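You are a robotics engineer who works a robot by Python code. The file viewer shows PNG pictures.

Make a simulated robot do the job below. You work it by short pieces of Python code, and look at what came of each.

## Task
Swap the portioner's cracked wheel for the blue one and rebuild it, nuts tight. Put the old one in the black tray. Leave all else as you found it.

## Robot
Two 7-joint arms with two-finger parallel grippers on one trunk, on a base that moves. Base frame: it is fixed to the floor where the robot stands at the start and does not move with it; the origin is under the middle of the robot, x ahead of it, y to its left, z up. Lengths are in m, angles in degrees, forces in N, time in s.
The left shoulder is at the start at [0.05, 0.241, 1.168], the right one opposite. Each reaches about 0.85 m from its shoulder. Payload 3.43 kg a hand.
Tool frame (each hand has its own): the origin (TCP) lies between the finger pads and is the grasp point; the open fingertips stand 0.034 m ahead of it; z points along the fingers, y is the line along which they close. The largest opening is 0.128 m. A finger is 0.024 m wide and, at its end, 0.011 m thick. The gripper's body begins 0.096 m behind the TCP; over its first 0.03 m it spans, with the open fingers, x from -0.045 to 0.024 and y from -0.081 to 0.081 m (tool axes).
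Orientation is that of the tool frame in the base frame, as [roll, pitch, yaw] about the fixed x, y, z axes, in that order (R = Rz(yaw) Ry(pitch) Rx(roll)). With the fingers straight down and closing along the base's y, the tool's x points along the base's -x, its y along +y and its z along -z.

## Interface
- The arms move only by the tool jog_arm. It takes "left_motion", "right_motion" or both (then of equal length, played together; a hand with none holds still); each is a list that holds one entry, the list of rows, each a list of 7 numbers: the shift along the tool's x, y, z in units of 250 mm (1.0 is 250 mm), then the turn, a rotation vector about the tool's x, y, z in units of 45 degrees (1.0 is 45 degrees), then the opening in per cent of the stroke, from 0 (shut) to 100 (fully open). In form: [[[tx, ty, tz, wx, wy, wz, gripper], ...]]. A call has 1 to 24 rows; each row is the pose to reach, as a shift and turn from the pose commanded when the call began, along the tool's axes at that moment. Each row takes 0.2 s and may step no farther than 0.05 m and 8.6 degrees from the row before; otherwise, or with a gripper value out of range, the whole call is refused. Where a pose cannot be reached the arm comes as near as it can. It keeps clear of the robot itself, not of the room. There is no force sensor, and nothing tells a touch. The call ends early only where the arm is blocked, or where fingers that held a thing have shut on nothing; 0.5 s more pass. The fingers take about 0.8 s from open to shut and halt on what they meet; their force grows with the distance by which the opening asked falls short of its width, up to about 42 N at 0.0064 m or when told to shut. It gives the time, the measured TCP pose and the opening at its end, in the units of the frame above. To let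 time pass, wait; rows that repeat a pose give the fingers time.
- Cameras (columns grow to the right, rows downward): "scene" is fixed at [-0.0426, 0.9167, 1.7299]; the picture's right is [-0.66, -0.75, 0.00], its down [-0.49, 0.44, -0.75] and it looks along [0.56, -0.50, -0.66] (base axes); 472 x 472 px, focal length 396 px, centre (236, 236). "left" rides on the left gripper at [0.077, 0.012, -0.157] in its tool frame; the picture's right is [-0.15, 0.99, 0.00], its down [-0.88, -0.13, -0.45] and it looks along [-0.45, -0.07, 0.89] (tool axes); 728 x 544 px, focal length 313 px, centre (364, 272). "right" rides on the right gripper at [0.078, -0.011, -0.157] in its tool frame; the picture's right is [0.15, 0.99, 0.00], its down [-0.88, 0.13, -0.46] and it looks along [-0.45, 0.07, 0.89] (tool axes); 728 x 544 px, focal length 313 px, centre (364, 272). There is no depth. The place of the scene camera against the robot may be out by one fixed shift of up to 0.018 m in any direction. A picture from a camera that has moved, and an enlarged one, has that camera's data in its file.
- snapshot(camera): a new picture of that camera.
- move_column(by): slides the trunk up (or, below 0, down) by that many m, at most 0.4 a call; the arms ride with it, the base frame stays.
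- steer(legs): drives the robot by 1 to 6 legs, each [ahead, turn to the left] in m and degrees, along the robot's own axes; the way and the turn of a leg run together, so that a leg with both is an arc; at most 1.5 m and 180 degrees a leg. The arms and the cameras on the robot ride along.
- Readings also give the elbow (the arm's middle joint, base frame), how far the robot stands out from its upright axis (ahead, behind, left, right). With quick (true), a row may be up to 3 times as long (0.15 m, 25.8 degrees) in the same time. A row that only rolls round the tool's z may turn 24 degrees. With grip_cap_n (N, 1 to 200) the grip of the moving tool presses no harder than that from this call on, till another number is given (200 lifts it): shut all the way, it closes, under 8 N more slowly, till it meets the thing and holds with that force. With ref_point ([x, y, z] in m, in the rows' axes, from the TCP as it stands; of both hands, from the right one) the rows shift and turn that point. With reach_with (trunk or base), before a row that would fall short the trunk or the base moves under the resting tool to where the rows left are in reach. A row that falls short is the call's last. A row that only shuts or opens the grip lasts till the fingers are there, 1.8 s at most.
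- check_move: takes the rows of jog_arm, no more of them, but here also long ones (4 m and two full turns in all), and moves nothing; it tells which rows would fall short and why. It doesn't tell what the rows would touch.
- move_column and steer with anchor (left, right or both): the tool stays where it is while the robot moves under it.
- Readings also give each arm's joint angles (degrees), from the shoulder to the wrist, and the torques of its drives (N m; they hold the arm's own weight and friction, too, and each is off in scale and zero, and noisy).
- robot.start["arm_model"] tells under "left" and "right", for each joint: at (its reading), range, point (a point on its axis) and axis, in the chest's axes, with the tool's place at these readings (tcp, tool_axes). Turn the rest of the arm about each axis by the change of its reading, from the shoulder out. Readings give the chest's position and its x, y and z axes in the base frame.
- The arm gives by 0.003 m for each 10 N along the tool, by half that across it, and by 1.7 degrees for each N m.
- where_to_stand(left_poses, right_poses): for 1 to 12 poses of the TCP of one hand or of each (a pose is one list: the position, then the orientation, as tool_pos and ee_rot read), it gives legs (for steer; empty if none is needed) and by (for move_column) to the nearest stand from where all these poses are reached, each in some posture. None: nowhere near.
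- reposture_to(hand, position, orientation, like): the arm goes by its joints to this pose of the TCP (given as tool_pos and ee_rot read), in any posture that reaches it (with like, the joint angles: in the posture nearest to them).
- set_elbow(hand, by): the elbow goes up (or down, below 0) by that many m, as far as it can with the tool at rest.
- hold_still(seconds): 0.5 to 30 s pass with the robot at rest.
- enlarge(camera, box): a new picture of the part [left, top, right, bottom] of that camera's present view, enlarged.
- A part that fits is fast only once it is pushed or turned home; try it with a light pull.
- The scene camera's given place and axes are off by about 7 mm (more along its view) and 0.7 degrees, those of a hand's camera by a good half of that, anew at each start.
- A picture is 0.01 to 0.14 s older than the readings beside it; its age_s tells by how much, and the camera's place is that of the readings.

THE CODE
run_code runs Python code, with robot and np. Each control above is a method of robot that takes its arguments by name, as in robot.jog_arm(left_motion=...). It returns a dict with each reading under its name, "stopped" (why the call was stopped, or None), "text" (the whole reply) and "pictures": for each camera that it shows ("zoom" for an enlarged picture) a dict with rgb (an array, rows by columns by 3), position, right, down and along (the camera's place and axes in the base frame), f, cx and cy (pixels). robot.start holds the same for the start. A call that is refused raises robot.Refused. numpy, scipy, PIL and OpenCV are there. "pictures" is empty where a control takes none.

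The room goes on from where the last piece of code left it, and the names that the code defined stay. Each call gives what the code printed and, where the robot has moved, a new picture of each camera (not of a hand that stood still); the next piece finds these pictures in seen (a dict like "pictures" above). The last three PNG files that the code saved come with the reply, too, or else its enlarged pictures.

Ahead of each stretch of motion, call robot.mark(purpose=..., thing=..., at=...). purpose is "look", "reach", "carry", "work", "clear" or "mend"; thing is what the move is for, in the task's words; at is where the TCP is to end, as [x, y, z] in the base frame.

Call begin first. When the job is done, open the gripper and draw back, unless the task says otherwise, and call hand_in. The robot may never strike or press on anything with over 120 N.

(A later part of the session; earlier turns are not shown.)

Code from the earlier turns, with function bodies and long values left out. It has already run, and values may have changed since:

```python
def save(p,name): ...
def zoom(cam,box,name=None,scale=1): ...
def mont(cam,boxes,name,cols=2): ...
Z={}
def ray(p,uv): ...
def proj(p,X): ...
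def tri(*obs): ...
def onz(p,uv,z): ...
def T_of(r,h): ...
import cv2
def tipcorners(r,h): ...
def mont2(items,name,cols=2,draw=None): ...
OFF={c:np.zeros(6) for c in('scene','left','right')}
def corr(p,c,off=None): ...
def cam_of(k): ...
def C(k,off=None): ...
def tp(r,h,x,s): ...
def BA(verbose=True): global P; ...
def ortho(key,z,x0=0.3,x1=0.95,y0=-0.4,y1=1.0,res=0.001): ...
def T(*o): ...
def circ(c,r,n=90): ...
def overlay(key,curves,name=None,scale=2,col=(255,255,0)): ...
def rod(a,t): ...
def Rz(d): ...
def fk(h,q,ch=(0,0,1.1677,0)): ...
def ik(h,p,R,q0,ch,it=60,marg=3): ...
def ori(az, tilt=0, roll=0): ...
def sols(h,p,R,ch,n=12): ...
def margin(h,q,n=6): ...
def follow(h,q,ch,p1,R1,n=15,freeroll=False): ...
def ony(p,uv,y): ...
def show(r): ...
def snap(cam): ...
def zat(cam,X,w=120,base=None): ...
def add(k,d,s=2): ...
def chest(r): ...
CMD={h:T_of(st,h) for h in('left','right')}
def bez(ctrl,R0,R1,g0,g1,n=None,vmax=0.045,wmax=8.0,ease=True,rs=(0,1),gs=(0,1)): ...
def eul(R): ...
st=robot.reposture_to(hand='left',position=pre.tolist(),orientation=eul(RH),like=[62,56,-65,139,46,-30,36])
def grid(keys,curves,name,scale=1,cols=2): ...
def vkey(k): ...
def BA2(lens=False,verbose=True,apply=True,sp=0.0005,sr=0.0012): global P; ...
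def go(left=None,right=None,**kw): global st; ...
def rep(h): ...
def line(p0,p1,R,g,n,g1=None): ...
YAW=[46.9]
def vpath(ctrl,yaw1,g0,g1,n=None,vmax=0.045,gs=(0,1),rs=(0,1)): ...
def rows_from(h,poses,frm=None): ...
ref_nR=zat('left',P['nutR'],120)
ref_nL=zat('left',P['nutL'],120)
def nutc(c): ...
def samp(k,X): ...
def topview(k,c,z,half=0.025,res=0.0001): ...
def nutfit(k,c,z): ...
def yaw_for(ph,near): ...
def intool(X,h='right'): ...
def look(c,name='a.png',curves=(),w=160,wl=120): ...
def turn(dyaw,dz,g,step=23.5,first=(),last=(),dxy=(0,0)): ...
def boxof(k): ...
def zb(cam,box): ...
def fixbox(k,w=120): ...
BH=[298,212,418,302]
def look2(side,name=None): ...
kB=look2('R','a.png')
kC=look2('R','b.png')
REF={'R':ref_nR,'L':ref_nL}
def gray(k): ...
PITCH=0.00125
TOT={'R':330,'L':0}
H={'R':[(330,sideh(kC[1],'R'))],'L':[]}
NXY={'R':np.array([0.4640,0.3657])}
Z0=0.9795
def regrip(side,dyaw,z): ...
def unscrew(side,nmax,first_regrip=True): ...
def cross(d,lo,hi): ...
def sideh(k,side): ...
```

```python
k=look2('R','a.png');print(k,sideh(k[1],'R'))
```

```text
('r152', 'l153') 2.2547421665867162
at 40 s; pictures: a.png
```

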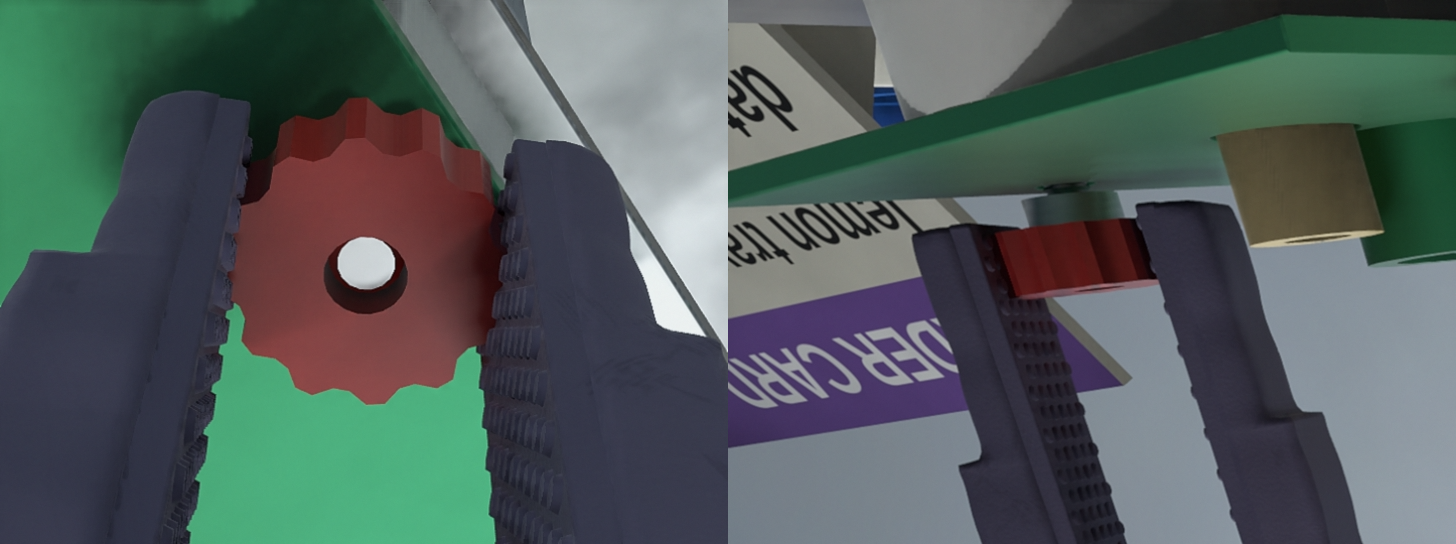

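```python
a_=np.array([-0.4507,0.0671,0.8902]);r_=np.array([0.1465,0.9892,-0.0004]);d_=np.cross(a_,r_)
def CT(k):  # right camera in the tool frame
    p=Z[k];return corr(dict(position=np.array([0.0777,-0.0113,-0.1571])+TOFF,right=r_,down=d_,along=a_,f=p['f'],cx=p['cx'],cy=p['cy']),'right',{'right':OFFR})
OFFR=OFF['right'].copy();TOFF=np.zeros(3)
def tview(k,zt,c=(0,0),half=0.02,res=0.0001):
    s=np.arange(-half,half+1e-9,res);X,Y=np.meshgrid(c[0]-s,c[1]+s,indexing='ij')
    uv=proj(CT(k),np.stack([X,Y,np.full_like(X,zt)],-1)).astype(np.float32)
    return cv2.remap(np.asarray(Z[k]['rgb']).astype(np.float32),uv[...,0]-0.5,uv[...,1]-0.5,cv2.INTER_LINEAR),X,Y
def circfit(im,X,Y,radii,res=0.0001,rng=0.004,cap=25):
    im=cv2.GaussianBlur(im,(0,0),1.0);n=im.shape[0]//2;m=int(rng/res);sc=np.zeros((2*m+1,2*m+1));an=np.linspace(0,2*np.pi,120,endpoint=False)
    jj,ii=np.meshgrid(np.arange(n-m,n+m+1,dtype=np.float32),np.arange(n-m,n+m+1,dtype=np.float32))
    for r in radii:
        for a in an:
            f=lambda rr: cv2.remap(im,jj+np.float32(rr*np.cos(a)),ii+np.float32(rr*np.sin(a)),cv2.INTER_LINEAR)
            sc+=np.sqrt(np.minimum(np.linalg.norm(f(r/res+1.5)-f(r/res-1.5),axis=2),cap*4))
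    sc=cv2.GaussianBlur(sc/len(an)/len(radii),(0,0),0.8);i,j=np.unravel_index(sc.argmax(),sc.shape)
    return np.array([X[n-m+i,0],Y[0,n-m+j]]),round(sc.max()/np.median(sc),2)
def holefit(k,zt,radii=(0.0044,),c=(0,0),rng=0.004):
    return circfit(*tview(k,zt,c,half=max(radii)+rng+0.002),radii,rng=rng)
c0,s0=holefit('r146',0.0194);print(c0,s0);TOFF=np.array([-c0[0],-c0[1],0])
print(holefit('r148',0.0194),holefit('r150',0.0202),holefit('r152',0.0203))
for nm,uv in(('-y tip',(241,101)),('+y tip',(523,139))):
    o,d=ray(CT('r146'),uv);print(nm,o+d*(0.034-o[2])/d[2])
def resync():
    # take the reading as a noisy sample of the commanded pose in free air
    p,R=T_of(st,'right');CMD['right']=(CMD['right'][0]+0.5*(p-CMD['right'][0]),CMD['right'][1])
def back(dyaw,z,g=0.041):
    p=CMD['right'][0]
    go(right=[(p,CMD['right'][1],g)]+turn(dyaw,z-p[2],g,step=23.8));resync()
def centre(ztop,grip_dz=0.0195):
    k=zb('right',BH);p,R=CMD['right'];c,s=holefit(k,p[2]-ztop);print('   nut in hand mm',(c*1000).round(1),s)
    assert s>1.3 and np.linalg.norm(c)<0.0035,'nut not found'
    q=p+R@np.array([*c,0]);q[2]=ztop+grip_dz;return q
def grip_turn(q,dyaw,dz,**kw):
    old=CMD['right'];CMD['right']=(q,old[1]);rows=turn(dyaw,dz,0,step=23.8,**kw);CMD['right']=old
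    go(right=[(q,old[1],0.034),(q,old[1],0)]+rows)
def unscrew(side,nmax,held=False):
    for i in range(nmax):
        rise=TOT[side]/360*PITCH
        if i==0 and held: go(right=turn(330,330/360*PITCH+0.0015,0,first=(12,),last=(12,),step=23.8))
        else:
            back(-330,Z0+rise);grip_turn(centre(0.960+rise),330,330/360*PITCH+0.0015,first=(12,),last=(12,))
        TOT[side]+=330
        k=look2(side,'a.png');h=sideh(k[1],side);H[side].append((TOT[side],h));print('== total',TOT[side],'rise',round(h,2),'expected',round(TOT[side]/360*PITCH*1000,2),k)
        if not abs(h-TOT[side]/360*PITCH*1000)<0.6: break
unscrew('R',2,held=True)
```

```text
[-0.0006  0.0019] 3.25
(array([ 0., -0.]), np.float64(3.5)) (array([ 0.0001, -0.    ]), np.float64(3.81)) (array([ 0.0006, -0.    ]), np.float64(4.18))
-y tip [ 0.0126 -0.0152  0.034 ]
+y tip [0.0128 0.015  0.034 ]
t 43.8 right [0.4633 0.3663 0.9832] err mm [-0.7  0.6 -1.2] deg [ 0.13 -0.07 -0.  ] open 0.0268 q [105.5, 38.3, -97.5, 116.0, -78.3, 86.7, -164.1] tau [10.13, 0.14, 7.34, -1.7, -0.08, 0.23, 0.1] elb [0.6142, 0.1035, 1.2336] chz 1.1669
== total 990 rise 3.44 expected 3.44 ('r154', 'l155')
t 48.1 right [0.4635 0.3659 0.9828] err mm [-0.5  0.2 -0.1] deg [ 0.07 -0.07 -0.  ] open 0.0409 q [132.3, 28.6, -129.0, 116.1, -60.8, 63.0, 156.9] tau [7.59, -1.18, 4.6, -2.9, -0.08, -0.05, 0.05] elb [0.5603, 0.1095, 1.3467] chz 1.1673
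   nut in hand mm [ 0.5 -0.3] 4.24
t 52.6 right [0.4646 0.3651 0.9835] err mm [ 0.3 -0.6 -2.1] deg [-0.22  0.04 -0.1 ] open 0.0281 q [105.0, 38.2, -96.9, 115.8, -78.2, 87.4, -164.1] tau [9.96, 0.65, 7.37, -1.6, -0.23, 0.15, 0.02] elb [0.6159, 0.1039, 1.2322] chz 1.1672
== total 1320 rise 4.53 expected 4.58 ('r157', 'l158')
at 53 s; pictures: scene, right, a.png
```

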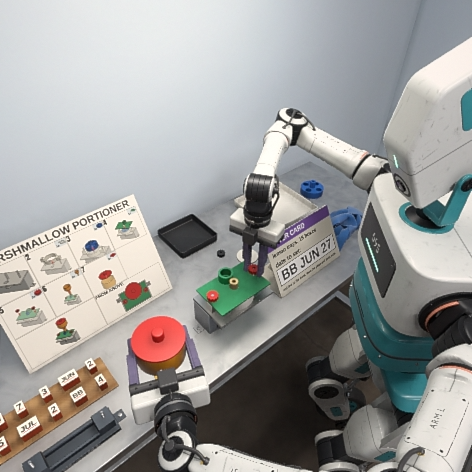

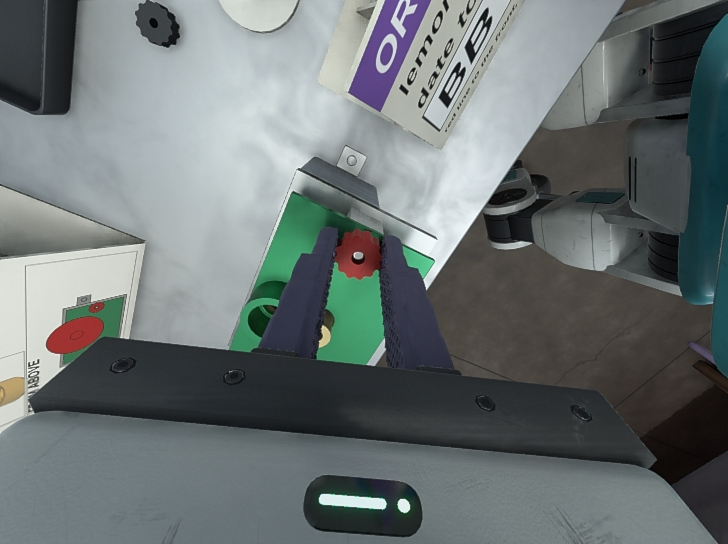

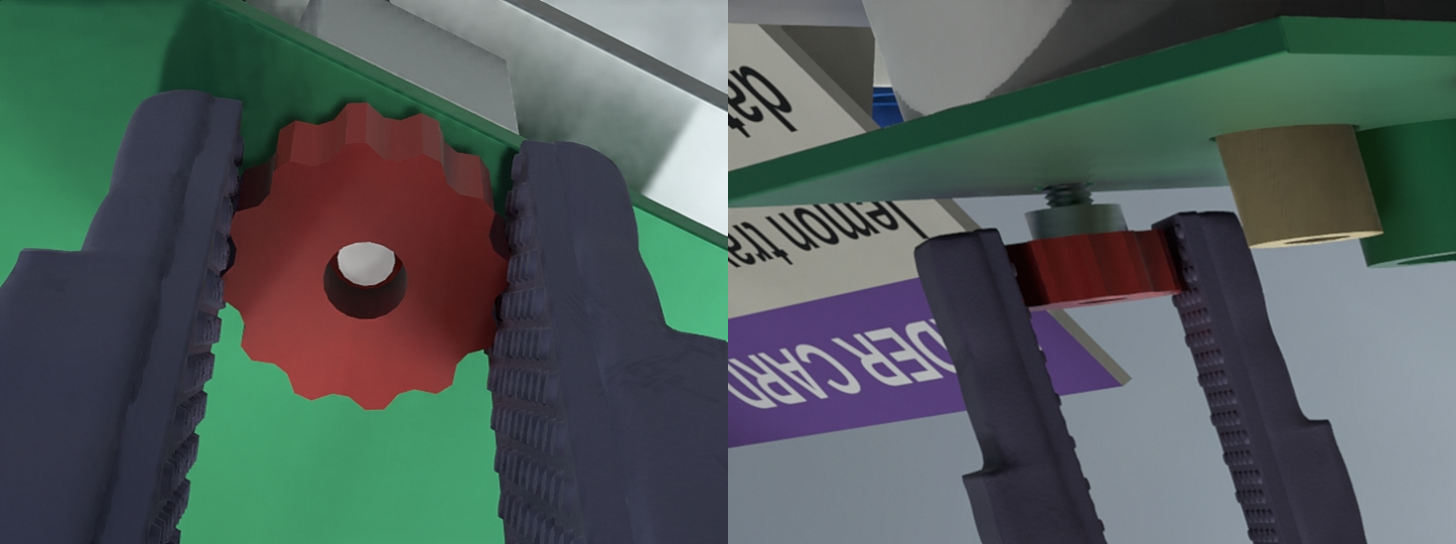

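```python
unscrew('R',5)
```

```text
t 56.3 right [0.4645 0.3646 0.9834] err mm [ 0.2 -1.1 -0.7] deg [ 0.15 -0.13 -0.1 ] open 0.0407 q [132.4, 28.7, -128.9, 116.2, -60.9, 63.1, 157.0] tau [7.72, -1.07, 4.34, -2.85, -0.11, -0.05, 0.08] elb [0.5595, 0.1081, 1.3468] chz 1.1669
   nut in hand mm [ 0.7 -0.5] 4.34
t 60.7 right [0.4651 0.3655 0.9876] err mm [-0.2  0.5  0.9] deg [-0.19  0.26  0.2 ] open 0.0286 q [105.2, 38.5, -96.7, 115.5, -77.8, 87.5, -164.8] tau [8.58, -0.18, 5.75, -2.02, -0.71, -0.05, 0.08] elb [0.6111, 0.1027, 1.2317] chz 1.1672
== total 1650 rise 7.67 expected 5.73 ('r160', 'l161')
at 61 s; pictures: scene, right, a.png
```

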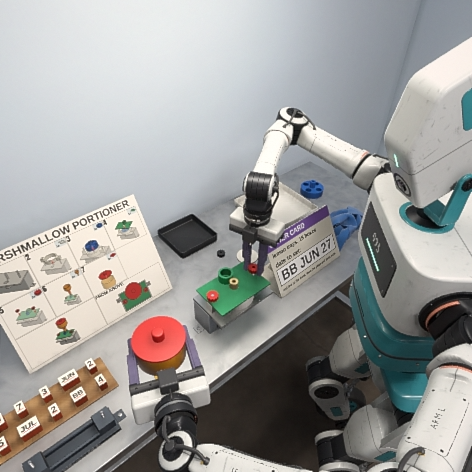

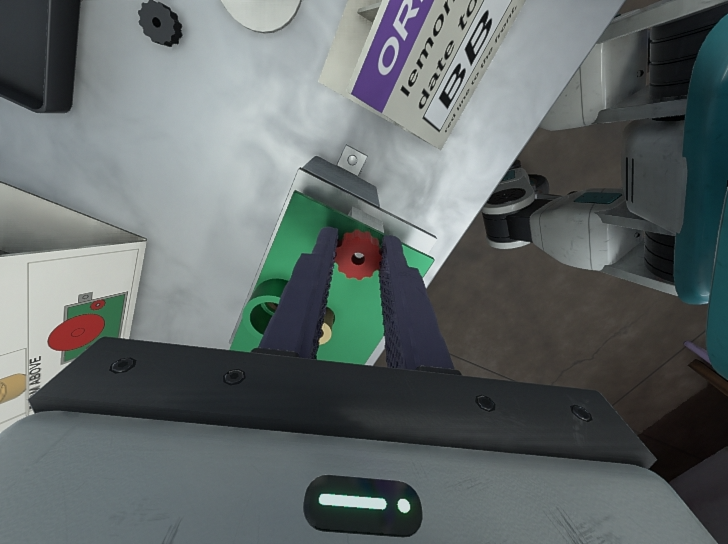

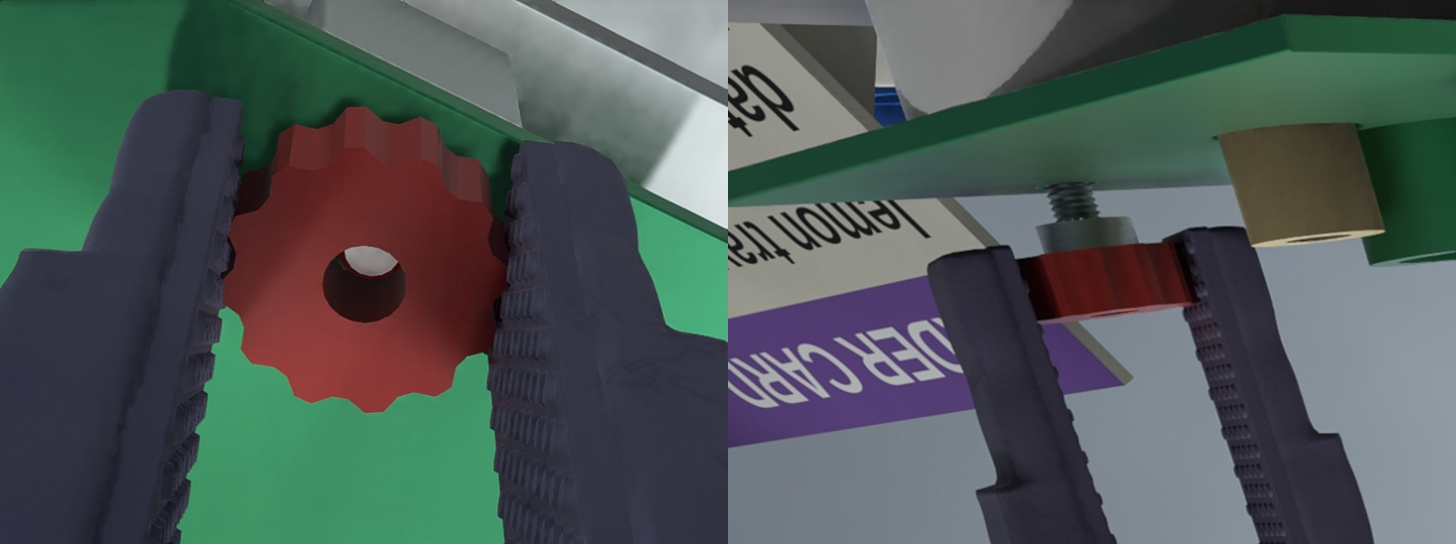

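```python
print('table',T(('la',(585,209)),('r123',(1375/2,788/2)),('s5',(843/2,455/2))),T(('la',(585,209)),('r123',(1375/2,788/2))),T(('s4',(43/2,123/2)),('l3',(637,442)),('r3',(453,415))))
print('instr card top R',T(('s0',(133.5,194.5)),('l105',(449.5,192.5))))
p,R=CMD['right'];print(p)
robot.mark(purpose='carry',thing='right nut',at=[0.62,0.365,0.858])
go(right=[(p+[-0.0004,0,z],R,0) for z in(.003,.008,.015,.023,.028)])
k=look2('R','a.png');print(k,holefit(k[0],0.0195))
```

```text
table (array([0.5191, 0.2911, 0.8838]), [13.9, 25.7, 34.7]) (array([0.5445, 0.2856, 0.8183]), [1.0, 1.0]) (array([0.417 , 0.2882, 0.8232]), [1.4, 1.0, 0.4])
instr card top R (array([0.8038, 0.5084, 1.0832]), [0.2, 0.2])
[0.4653 0.365  0.9867]
t 62.0 right [0.4656 0.3649 1.0163] err mm [ 0.7 -0.1  1.6] deg [-0.03  0.1  -0.1 ] open 0.0286 q [107.7, 38.4, -94.2, 114.4, -74.5, 90.4, -165.0] tau [8.2, -0.15, 5.77, -2.06, 0.03, 0.09, 0.0] elb [0.6081, 0.1019, 1.2462] chz 1.1672
('r162', 'l163') (array([ 0., -0.]), np.float64(4.25))
at 62 s; pictures: scene, right, a.png
```

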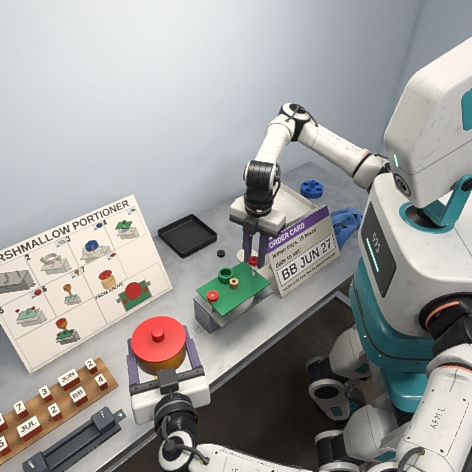

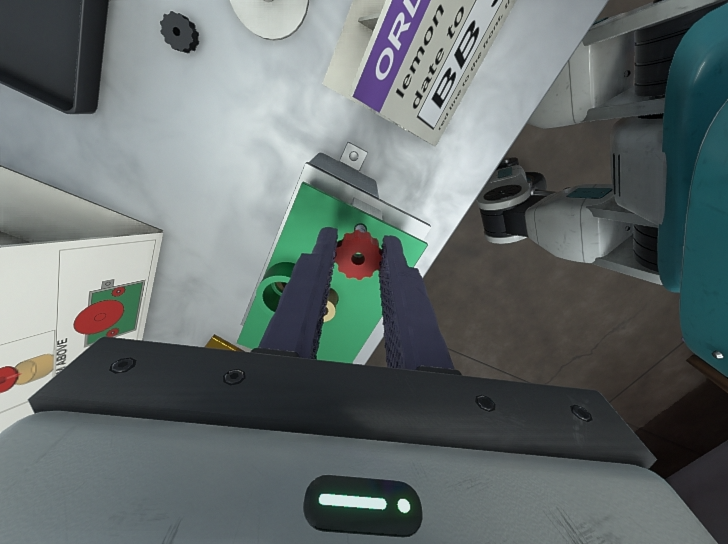

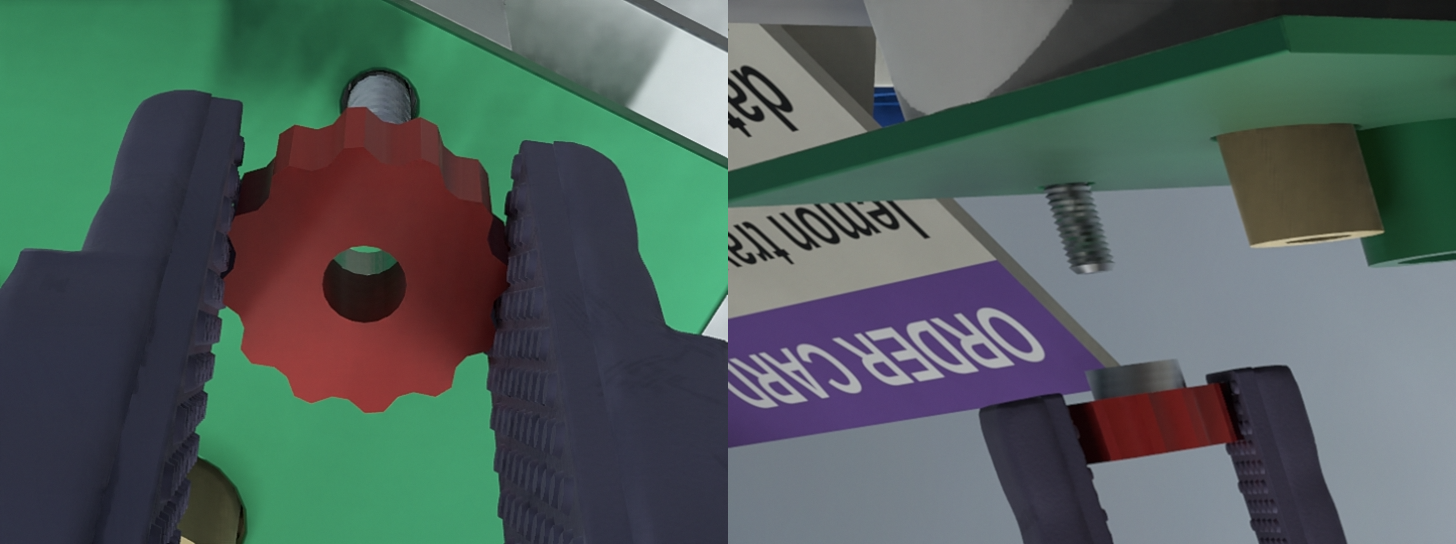

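```python
resync()
PK={'R':np.array([0.622,0.365,0.857]),'L':np.array([0.622,0.43,0.857])}
def chk(rows):
    c=robot.check_move(right_motion=[rows_from('right',rows[::-1][::int(np.ceil(len(rows)/24))][::-1])])['text']
    assert 'would fall short' not in c,c
def mv(ctrl,yaw,g0,g1,tail=(),**kw):
    rows=vpath([CMD['right'][0]]+[np.array(c,float) for c in ctrl],yaw,g0,g1,**kw)
    rows+=[(np.array(t,float),ori(yaw),g1) for t in tail]
    chk(rows);print(len(rows),'rows');go(right=rows);YAW[0]=yaw
q=PK['R']
mv([q+[0,0,.175],q+[0,0,.08],q+[0,0,.008]],-15,0,0,tail=[q+[0,0,.003],q])
k=zb('right',BH);print(holefit(k,0.0195));k2=zat('scene',q-[0,0,.03],78);grid([k,k2],[],'a.png')
```

```text
17 rows
t 65.7 right [0.6216 0.3665 0.8587] err mm [-0.4  1.5  1.7] deg [ 0.09 -0.44  0.  ] open 0.0286 q [96.0, 44.1, -111.7, 93.2, -86.9, 72.2, -70.2] tau [9.05, -0.31, 5.72, -0.34, -0.03, -0.01, 0.01] elb [0.6213, 0.076, 1.1847] chz 1.1661
(array([ 0., -0.]), np.float64(4.05))
at 66 s; pictures: scene, right, a.png
```

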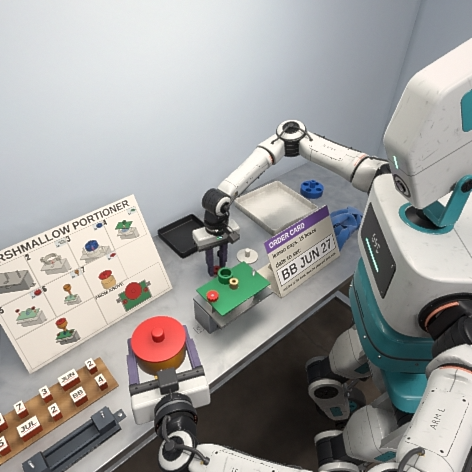

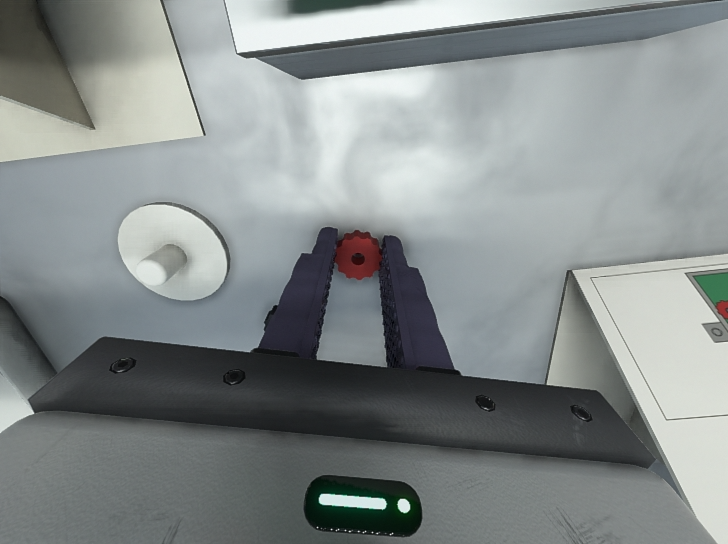

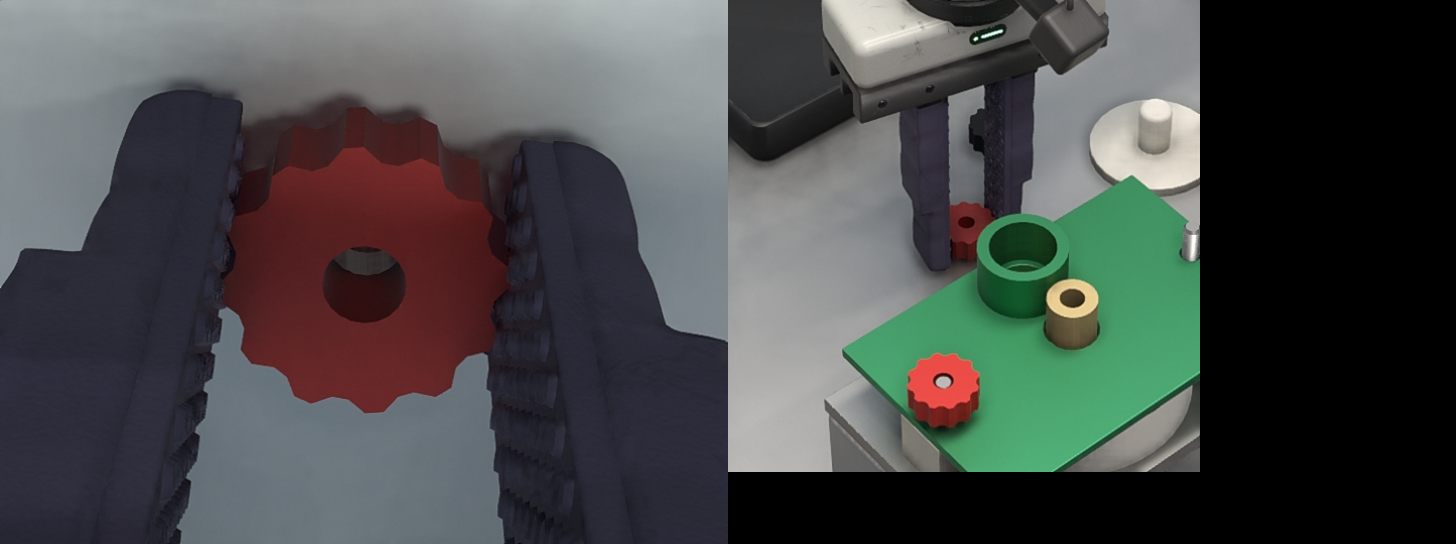

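```python
robot.mark(purpose='clear',thing='right nut',at=(q+[0,0,.03]).tolist())
go(right=[(q,ori(-15),0.041)])
k=zb('right',BH);c,s=holefit(k,0.0185);print(c,s,st['right_tool_pos'])
assert np.linalg.norm(c)<0.003
NL=np.array([0.4668,0.5054,Z0])
robot.mark(purpose='reach',thing='left nut',at=NL.tolist())
resync()
mv([q+[0,0,.08],q+[-0.01,0.01,.18],NL+[0,0,.065],NL+[0,0,.03],NL],-222.4,0.041,0.043)
resync();k=look2('L','a.png');print(k,holefit(k[0],0.0195),sideh(k[1],'L'))
```

```text
t 66.4 right [0.6226 0.3655 0.8575] err mm [0.6 0.5 0.5] deg [-0.32 -0.02 -0.1 ] open 0.0415 q [95.8, 43.7, -111.7, 92.5, -86.4, 72.5, -70.7] tau [9.67, -0.74, 5.96, 0.08, -0.04, -0.02, 0.08] elb [0.6236, 0.0794, 1.1825] chz 1.1661
[ 0.     -0.0001] 4.36 [0.6226, 0.3655, 0.8575]
25 rows
t 72.3 right [0.466  0.5066 0.9796] err mm [-0.8  1.2  0.1] deg [-0.21 -0.08 -0.4 ] open 0.0415 q [116.0, 10.0, -118.6, 81.2, -59.8, 73.2, 149.7] tau [10.71, 1.15, 4.93, -3.73, 0.04, -0.03, 0.08] elb [0.5325, 0.2264, 1.2923] chz 1.1666
('r168', 'l169') (array([0.0015, 0.0007]), np.float64(4.42)) 0.07222332260301952
at 72 s; pictures: scene, right, a.png
```

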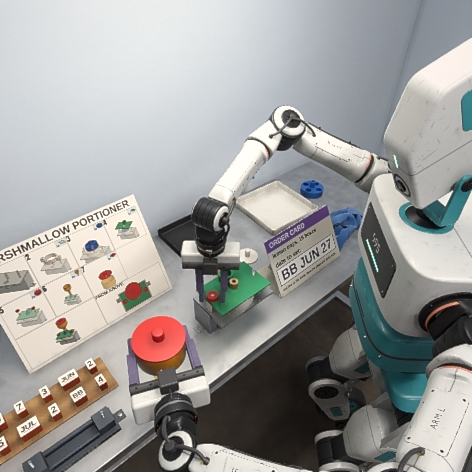

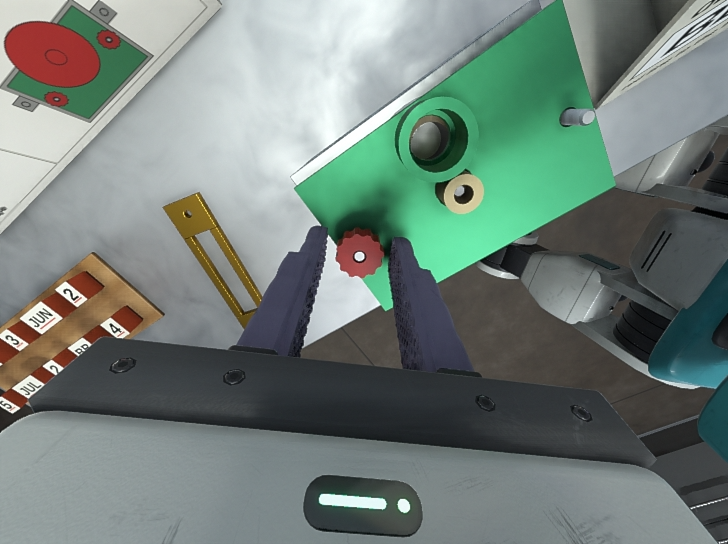

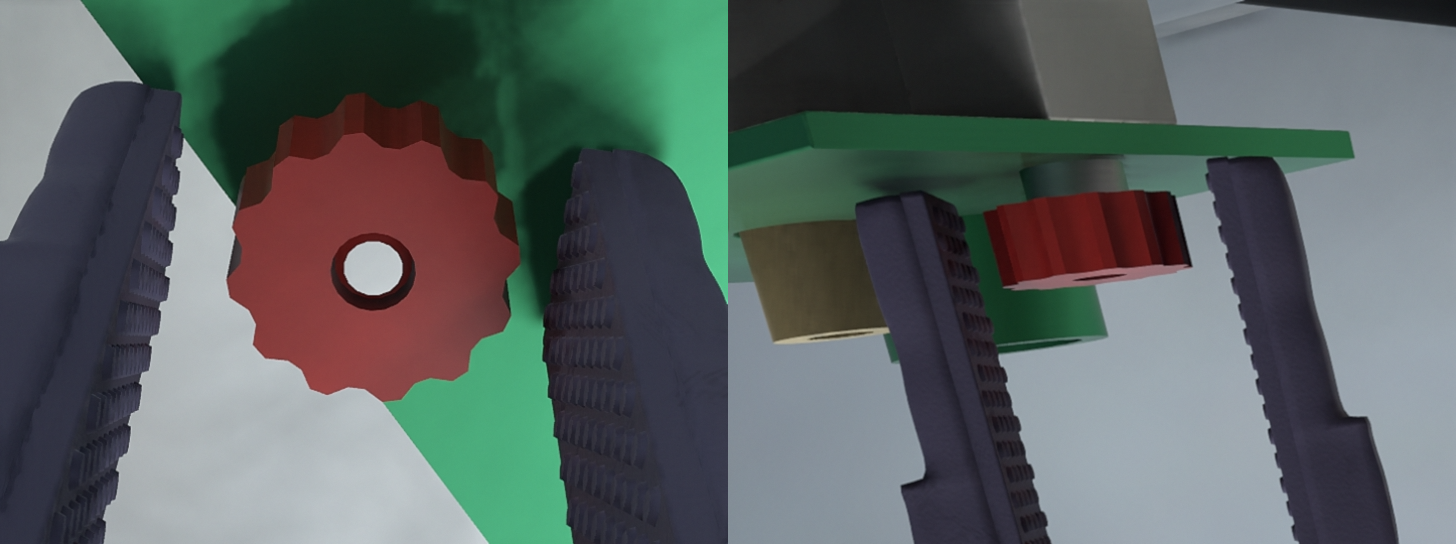

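```python
robot.mark(purpose='work',thing='left nut',at=(NL+[0,0,.007]).tolist())
grip_turn(centre(0.960),320,0.0012,first=(6,12),last=(12,));TOT['L']=320
k=look2('L','a.png');h=sideh(k[1],'L');print(h)
assert 0.6<h<1.6
unscrew('L',5)
```

```text
nut in hand mm [1.5 0.7] 4.41
t 76.4 right [0.4661 0.5042 0.9813] err mm [-0.9 -0.3  0.6] deg [-0.21  0.07 -0.2 ] open 0.0285 q [98.5, 15.3, -92.7, 81.7, -81.8, 90.9, -164.4] tau [9.88, 0.75, 5.78, 0.16, 0.36, 0.87, 0.01] elb [0.5661, 0.2217, 1.2095] chz 1.1665
1.1959725985149128
t 80.1 right [0.4658 0.5042 0.9801] err mm [-1.2 -0.3 -0.5] deg [ 0.2 -0.1 -0.1] open 0.0408 q [116.6, 10.5, -119.2, 82.4, -59.5, 72.4, 159.5] tau [10.0, 1.05, 5.22, -3.57, 0.06, 0.13, 0.02] elb [0.5312, 0.2226, 1.2964] chz 1.1675
   nut in hand mm [-0.9 -1. ] 4.08
t 84.1 right [0.4664 0.504  0.9814] err mm [-0.3 -1.7 -1.9] deg [-0.21  0.07  0.1 ] open 0.028 q [98.3, 15.3, -92.4, 81.6, -81.9, 91.2, -164.6] tau [11.76, -0.53, 7.11, -1.82, -0.44, -0.64, 0.0] elb [0.5659, 0.2209, 1.21] chz 1.1683
== total 650 rise 2.44 expected 2.26 ('r174', 'l175')
t 88.1 right [0.4673 0.5061 0.9815] err mm [ 0.6  0.4 -0.3] deg [ 0.02  0.14 -0.1 ] open 0.0409 q [116.4, 10.4, -118.6, 81.6, -59.5, 73.0, 159.3] tau [10.31, 1.01, 4.9, -3.54, -0.05, 0.08, 0.07] elb [0.5322, 0.2248, 1.297] chz 1.1679
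   nut in hand mm [1.  0.4] 4.23
t 92.2 right [0.4675 0.5056 0.9824] err mm [ 0.2  0.8 -2. ] deg [-0.01  0.1   0.1 ] open 0.0268 q [98.2, 15.5, -92.1, 81.9, -82.1, 91.1, -164.4] tau [11.84, 1.33, 6.9, -1.31, -0.33, 0.74, 0.0] elb [0.5646, 0.2207, 1.2101] chz 1.167
== total 980 rise 3.63 expected 3.4 ('r177', 'l178')
t 96.0 right [0.4671 0.5053 0.9822] err mm [-0.2  0.5 -0.7] deg [ 0.1 -0.3 -0.1] open 0.0407 q [116.2, 10.8, -118.0, 82.2, -60.3, 73.3, 160.0] tau [10.43, 1.97, 5.14, -3.72, -0.05, 0.15, 0.0] elb [0.535, 0.2225, 1.295] chz 1.1669
   nut in hand mm [-0.3 -1. ] 4.09
t 100.3 right [0.4676 0.5041 0.9848] err mm [-0.2 -1.8 -0.7] deg [-0.42  0.14  0.5 ] open 0.0286 q [98.1, 15.2, -91.7, 81.3, -82.1, 91.8, -165.0] tau [11.94, 2.0, 6.8, -1.66, -0.7, -0.32, -0.01] elb [0.5643, 0.2239, 1.209] chz 1.1667
== total 1310 rise 4.81 expected 4.55 ('r180', 'l181')
t 103.9 right [0.4681 0.5045 0.9847] err mm [ 0.3 -1.4  0.7] deg [ 0.12 -0.16 -0.1 ] open 0.0401 q [115.8, 11.0, -117.3, 81.8, -60.8, 74.0, 159.8] tau [10.54, 2.04, 4.94, -3.08, 0.0, 0.06, 0.07] elb [0.5346, 0.2244, 1.2982] chz 1.1674
   nut in hand mm [-0.1  0.7] 4.17
t 108.3 right [0.4678 0.5045 0.9874] err mm [ 0.5 -0.4  0.7] deg [ 0.11 -0.09  0.2 ] open 0.0284 q [99.2, 15.5, -92.8, 81.9, -81.4, 90.8, -164.6] tau [10.36, 0.73, 6.21, -0.74, 0.0, 0.0, 0.08] elb [0.5647, 0.2203, 1.2163] chz 1.1672
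== total 1640 rise 7.7 expected 5.69 ('r183', 'l184')
at 108 s; pictures: scene, right, a.png
```

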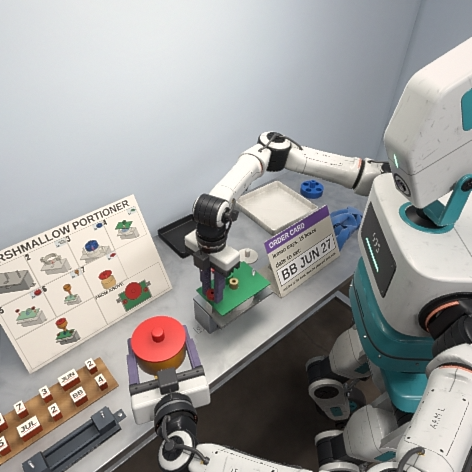

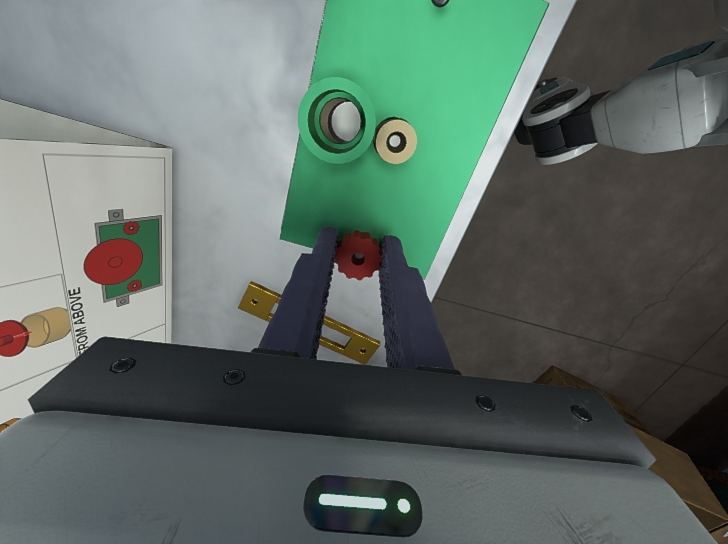

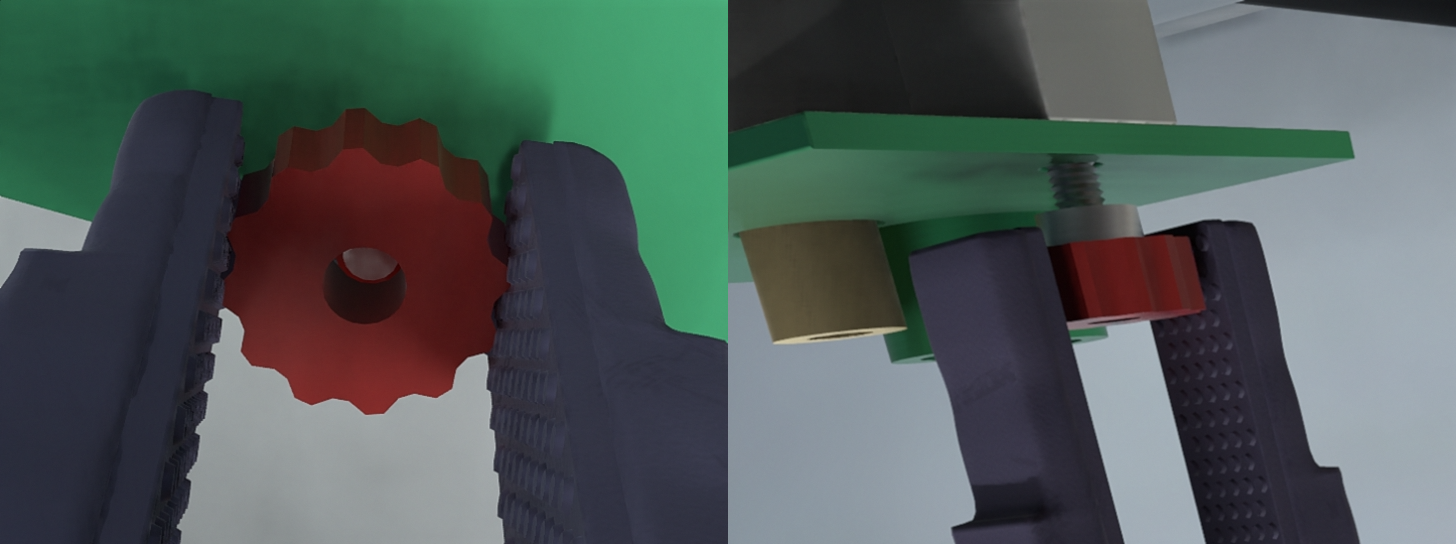

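```python
resync();p,R=CMD['right'];q=PK['L']=np.array([0.622,0.43,0.858])
robot.mark(purpose='carry',thing='left nut',at=q.tolist())
go(right=[(p+[0,0,z],R,0) for z in(.003,.009,.018,.028,.035)])
k=look2('L','a.png');c,s=holefit(k[0],0.0195);print(k,c,s);assert s>2.5 and np.linalg.norm(c)<0.001
resync()
mv([q+[0,0,.18],q+[0,0,.08],q+[0,0,.008]],-25,0,0,tail=[q+[0,0,.003],q])
k=zb('right',BH);print(holefit(k,0.0195));assert st['right_tool_pos'][2]<0.8605
robot.mark(purpose='clear',thing='left nut',at=(q+[0,0,.03]).tolist())
go(right=[(q,ori(-25),0.041)])
k=zb('right',BH);c,s=holefit(k,0.0185);print(c,s);assert np.linalg.norm(c)<0.003
PC=np.array([0.4659,0.4351,0.963])
robot.mark(purpose='reach',thing='green plate',at=PC.tolist())
resync()
mv([q+[0,0,.08],q+[-0.01,0,.18],PC+[0,0,.075],PC+[0,0,.04]],-91,0.041,0.128,gs=(0.2,0.8))
resync()
```

```text
t 109.8 right [0.4672 0.5043 1.0227] err mm [-0.4 -0.4  0.7] deg [ 0.11 -0.09 -0.1 ] open 0.0284 q [102.1, 15.0, -90.7, 80.2, -79.0, 94.3, -165.2] tau [10.56, 0.17, 5.87, -1.04, -0.04, -0.04, 0.05] elb [0.5591, 0.2191, 1.2317] chz 1.1672
('r185', 'l186') [-0.0002 -0.    ] 3.87
17 rows
t 113.5 right [0.6197 0.4295 0.857 ] err mm [-2.3 -0.5 -1. ] deg [-0.31 -0.19  0.1 ] open 0.0284 q [89.7, 33.1, -103.0, 78.5, -87.7, 77.2, -63.0] tau [10.97, -0.11, 5.94, -0.24, -0.07, -0.04, 0.0] elb [0.6074, 0.1358, 1.1641] chz 1.1661
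(array([-0.0002, -0.    ]), np.float64(4.24))
t 114.3 right [0.6198 0.4297 0.857 ] err mm [-2.2 -0.3 -1. ] deg [-0.31 -0.19  0.1 ] open 0.0414 q [89.7, 33.1, -102.9, 78.4, -87.7, 77.2, -63.0] tau [11.01, -0.18, 6.0, -0.06, -0.01, -0.02, 0.05] elb [0.6135, 0.1408, 1.1627] chz 1.1661
[ 0.0001 -0.    ] 4.09
9 rows
t 116.6 right [0.4658 0.4338 1.003 ] err mm [-0.1 -1.3  0. ] deg [ 0.2 -0.  -0.4] open 0.1274 q [108.3, 26.6, -99.6, 99.7, -74.2, 86.0, 29.4] tau [9.17, -0.57, 6.15, -2.26, 0.01, 0.06, 0.01] elb [0.5878, 0.1617, 1.2551] chz 1.167
at 117 s; pictures: scene, right, a.png
```

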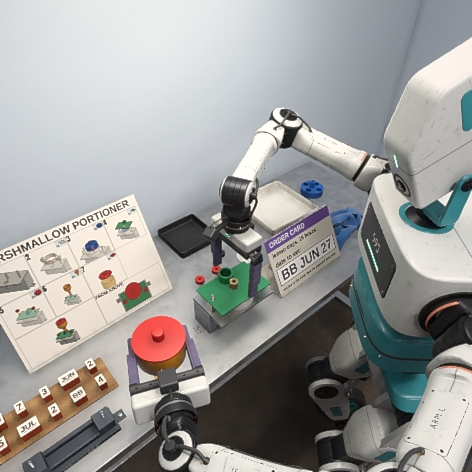

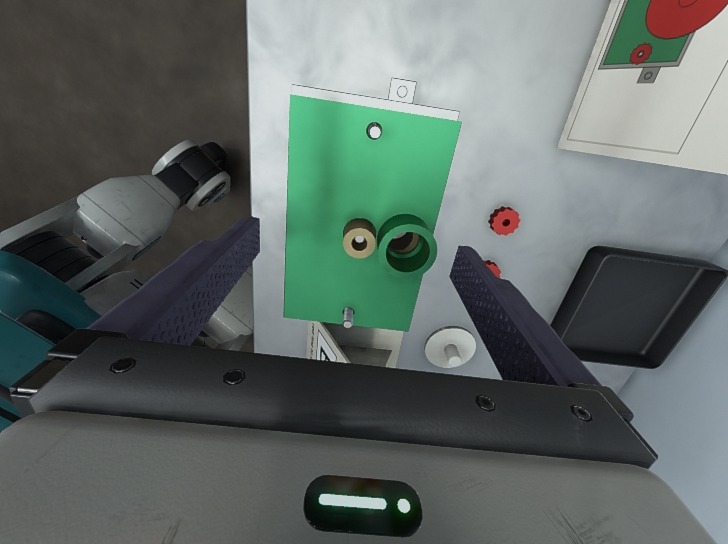

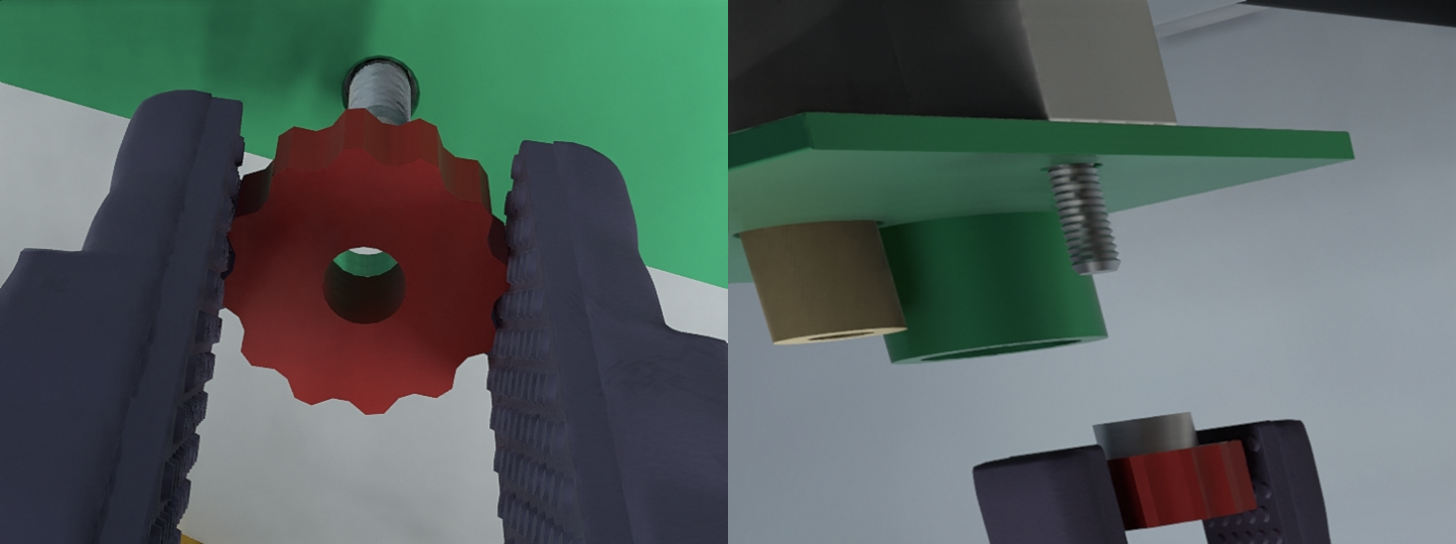

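```python
def toW(c,zt):
    p,R=CMD['right'];return p+R@np.array([c[0],c[1],zt])
k=zb('right',[300,170,480,305]);pz=CMD['right'][0][2]
for rr in(0.0140,0.0143,0.0146,0.0192,0.0195,0.0198): print(rr,holefit(k,pz-0.966,(rr,),c=(0,0.033)))
c,s=holefit(k,pz-0.966,(0.0144,0.0195),c=(0,0.033));SK=toW(c,pz-0.966)
c,s=holefit(k,pz-0.9612,(0.011,0.0053));HB=toW(c,pz-0.9612);print(SK,HB,s)
G=np.array([*SK[:2],0.980])
robot.mark(purpose='reach',thing='green plate',at=G.tolist())
mv([G+[0,0,.036],G+[0,0,.025],G],-1,0.128,0.052,rs=(0,0.85),gs=(0,0.7))
resync()
k=zb('right',[268,180,448,315]);print(holefit(k,CMD['right'][0][2]-0.966,(0.0144,0.0195)));k2=zb('left',[100,130,260,250]);grid([k,k2],[],'a.png')
```

```text
0.014 (array([0.0008, 0.0325]), np.float64(2.4))
0.0143 (array([0.001 , 0.0327]), np.float64(2.7))
0.0146 (array([0.0011, 0.0331]), np.float64(3.34))
0.0192 (array([0.0015, 0.0341]), np.float64(2.13))
0.0195 (array([0.002 , 0.0334]), np.float64(2.67))
0.0198 (array([0.0017, 0.0332]), np.float64(3.85))
[0.4994 0.4359 0.966 ] [0.4661 0.4357 0.9612] 4.17
13 rows
t 119.5 right [0.4998 0.4363 0.9785] err mm [ 0.4  0.4 -1.5] deg [-0.09  0.3   0.  ] open 0.0517 q [100.4, 29.4, -94.9, 96.3, -80.7, 89.2, -65.6] tau [9.85, -0.43, 6.15, -1.08, -0.04, -0.06, 0.07] elb [0.6022, 0.1558, 1.2129] chz 1.1669
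(array([ 0.0018, -0.0016]), np.float64(2.45))
at 120 s; pictures: scene, right, a.png
```

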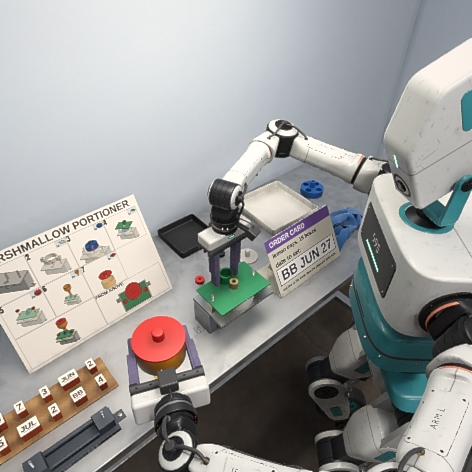

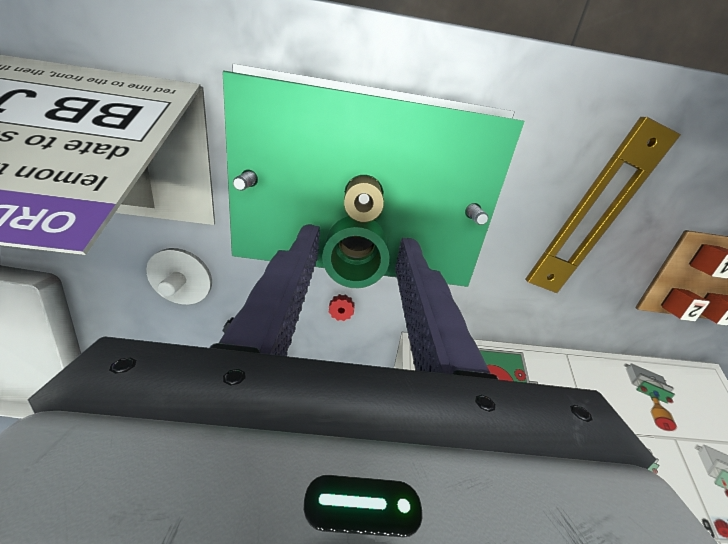

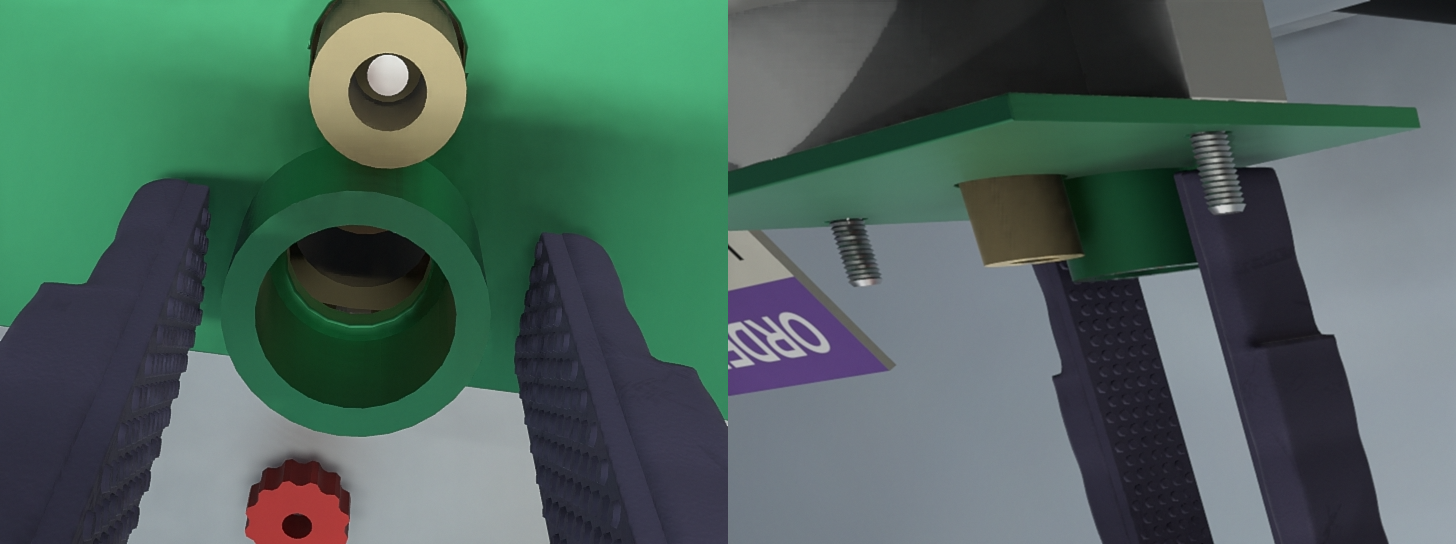

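```python
BP=[268,180,448,315]
c,s=holefit(k,CMD['right'][0][2]-0.966,(0.0148,0.0198));print(c,s)
G=toW(c,0);G[2]=0.9795;R=CMD['right'][1]
go(right=[(G,R,0.046),(G,R,0)])
def plate_pics(name):
    ks=[zb('right',[185,130,305,220]),zb('right',[415,165,535,255]),zb('right',[280,140,440,260]),zb('left',[100,130,260,250])];grid(ks,[],name);return ks+[zb('right',[200,50,540,305])]
PL0=plate_pics('a.png');PLG=T_of(st,'right')
robot.mark(purpose='carry',thing='green plate',at=[0.765,-0.01,0.868])
go(right=[(G+[0,0,z],R,0) for z in(.002,.006,.012,.018,.024,.03)])
PL1=plate_pics('b.png');print(PL0,PL1)
```

```text
[ 0.0024 -0.0016] 3.36
t 120.7 right [0.4995 0.4355 0.9793] err mm [ 2.3  1.  -0.2] deg [-0.09  0.3   0.  ] open 0.0395 q [100.4, 29.6, -94.9, 96.9, -80.8, 89.2, -65.2] tau [10.04, -0.3, 6.37, -1.49, 0.12, 0.12, 0.01] elb [0.6003, 0.153, 1.2144] chz 1.167
t 122.3 right [0.4989 0.435  1.0105] err mm [1.7 0.5 1. ] deg [-0.1  0.2  0. ] open 0.0395 q [103.2, 29.2, -92.9, 95.8, -78.1, 92.5, -65.5] tau [10.58, -0.59, 6.99, -1.39, 0.05, 0.04, 0.06] elb [0.5992, 0.1524, 1.2289] chz 1.1669
['r192', 'r193', 'r194', 'l195', 'r196'] ['r197', 'r198', 'r199', 'l200', 'r201']
at 122 s; pictures: scene, right, a.png, b.png
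```

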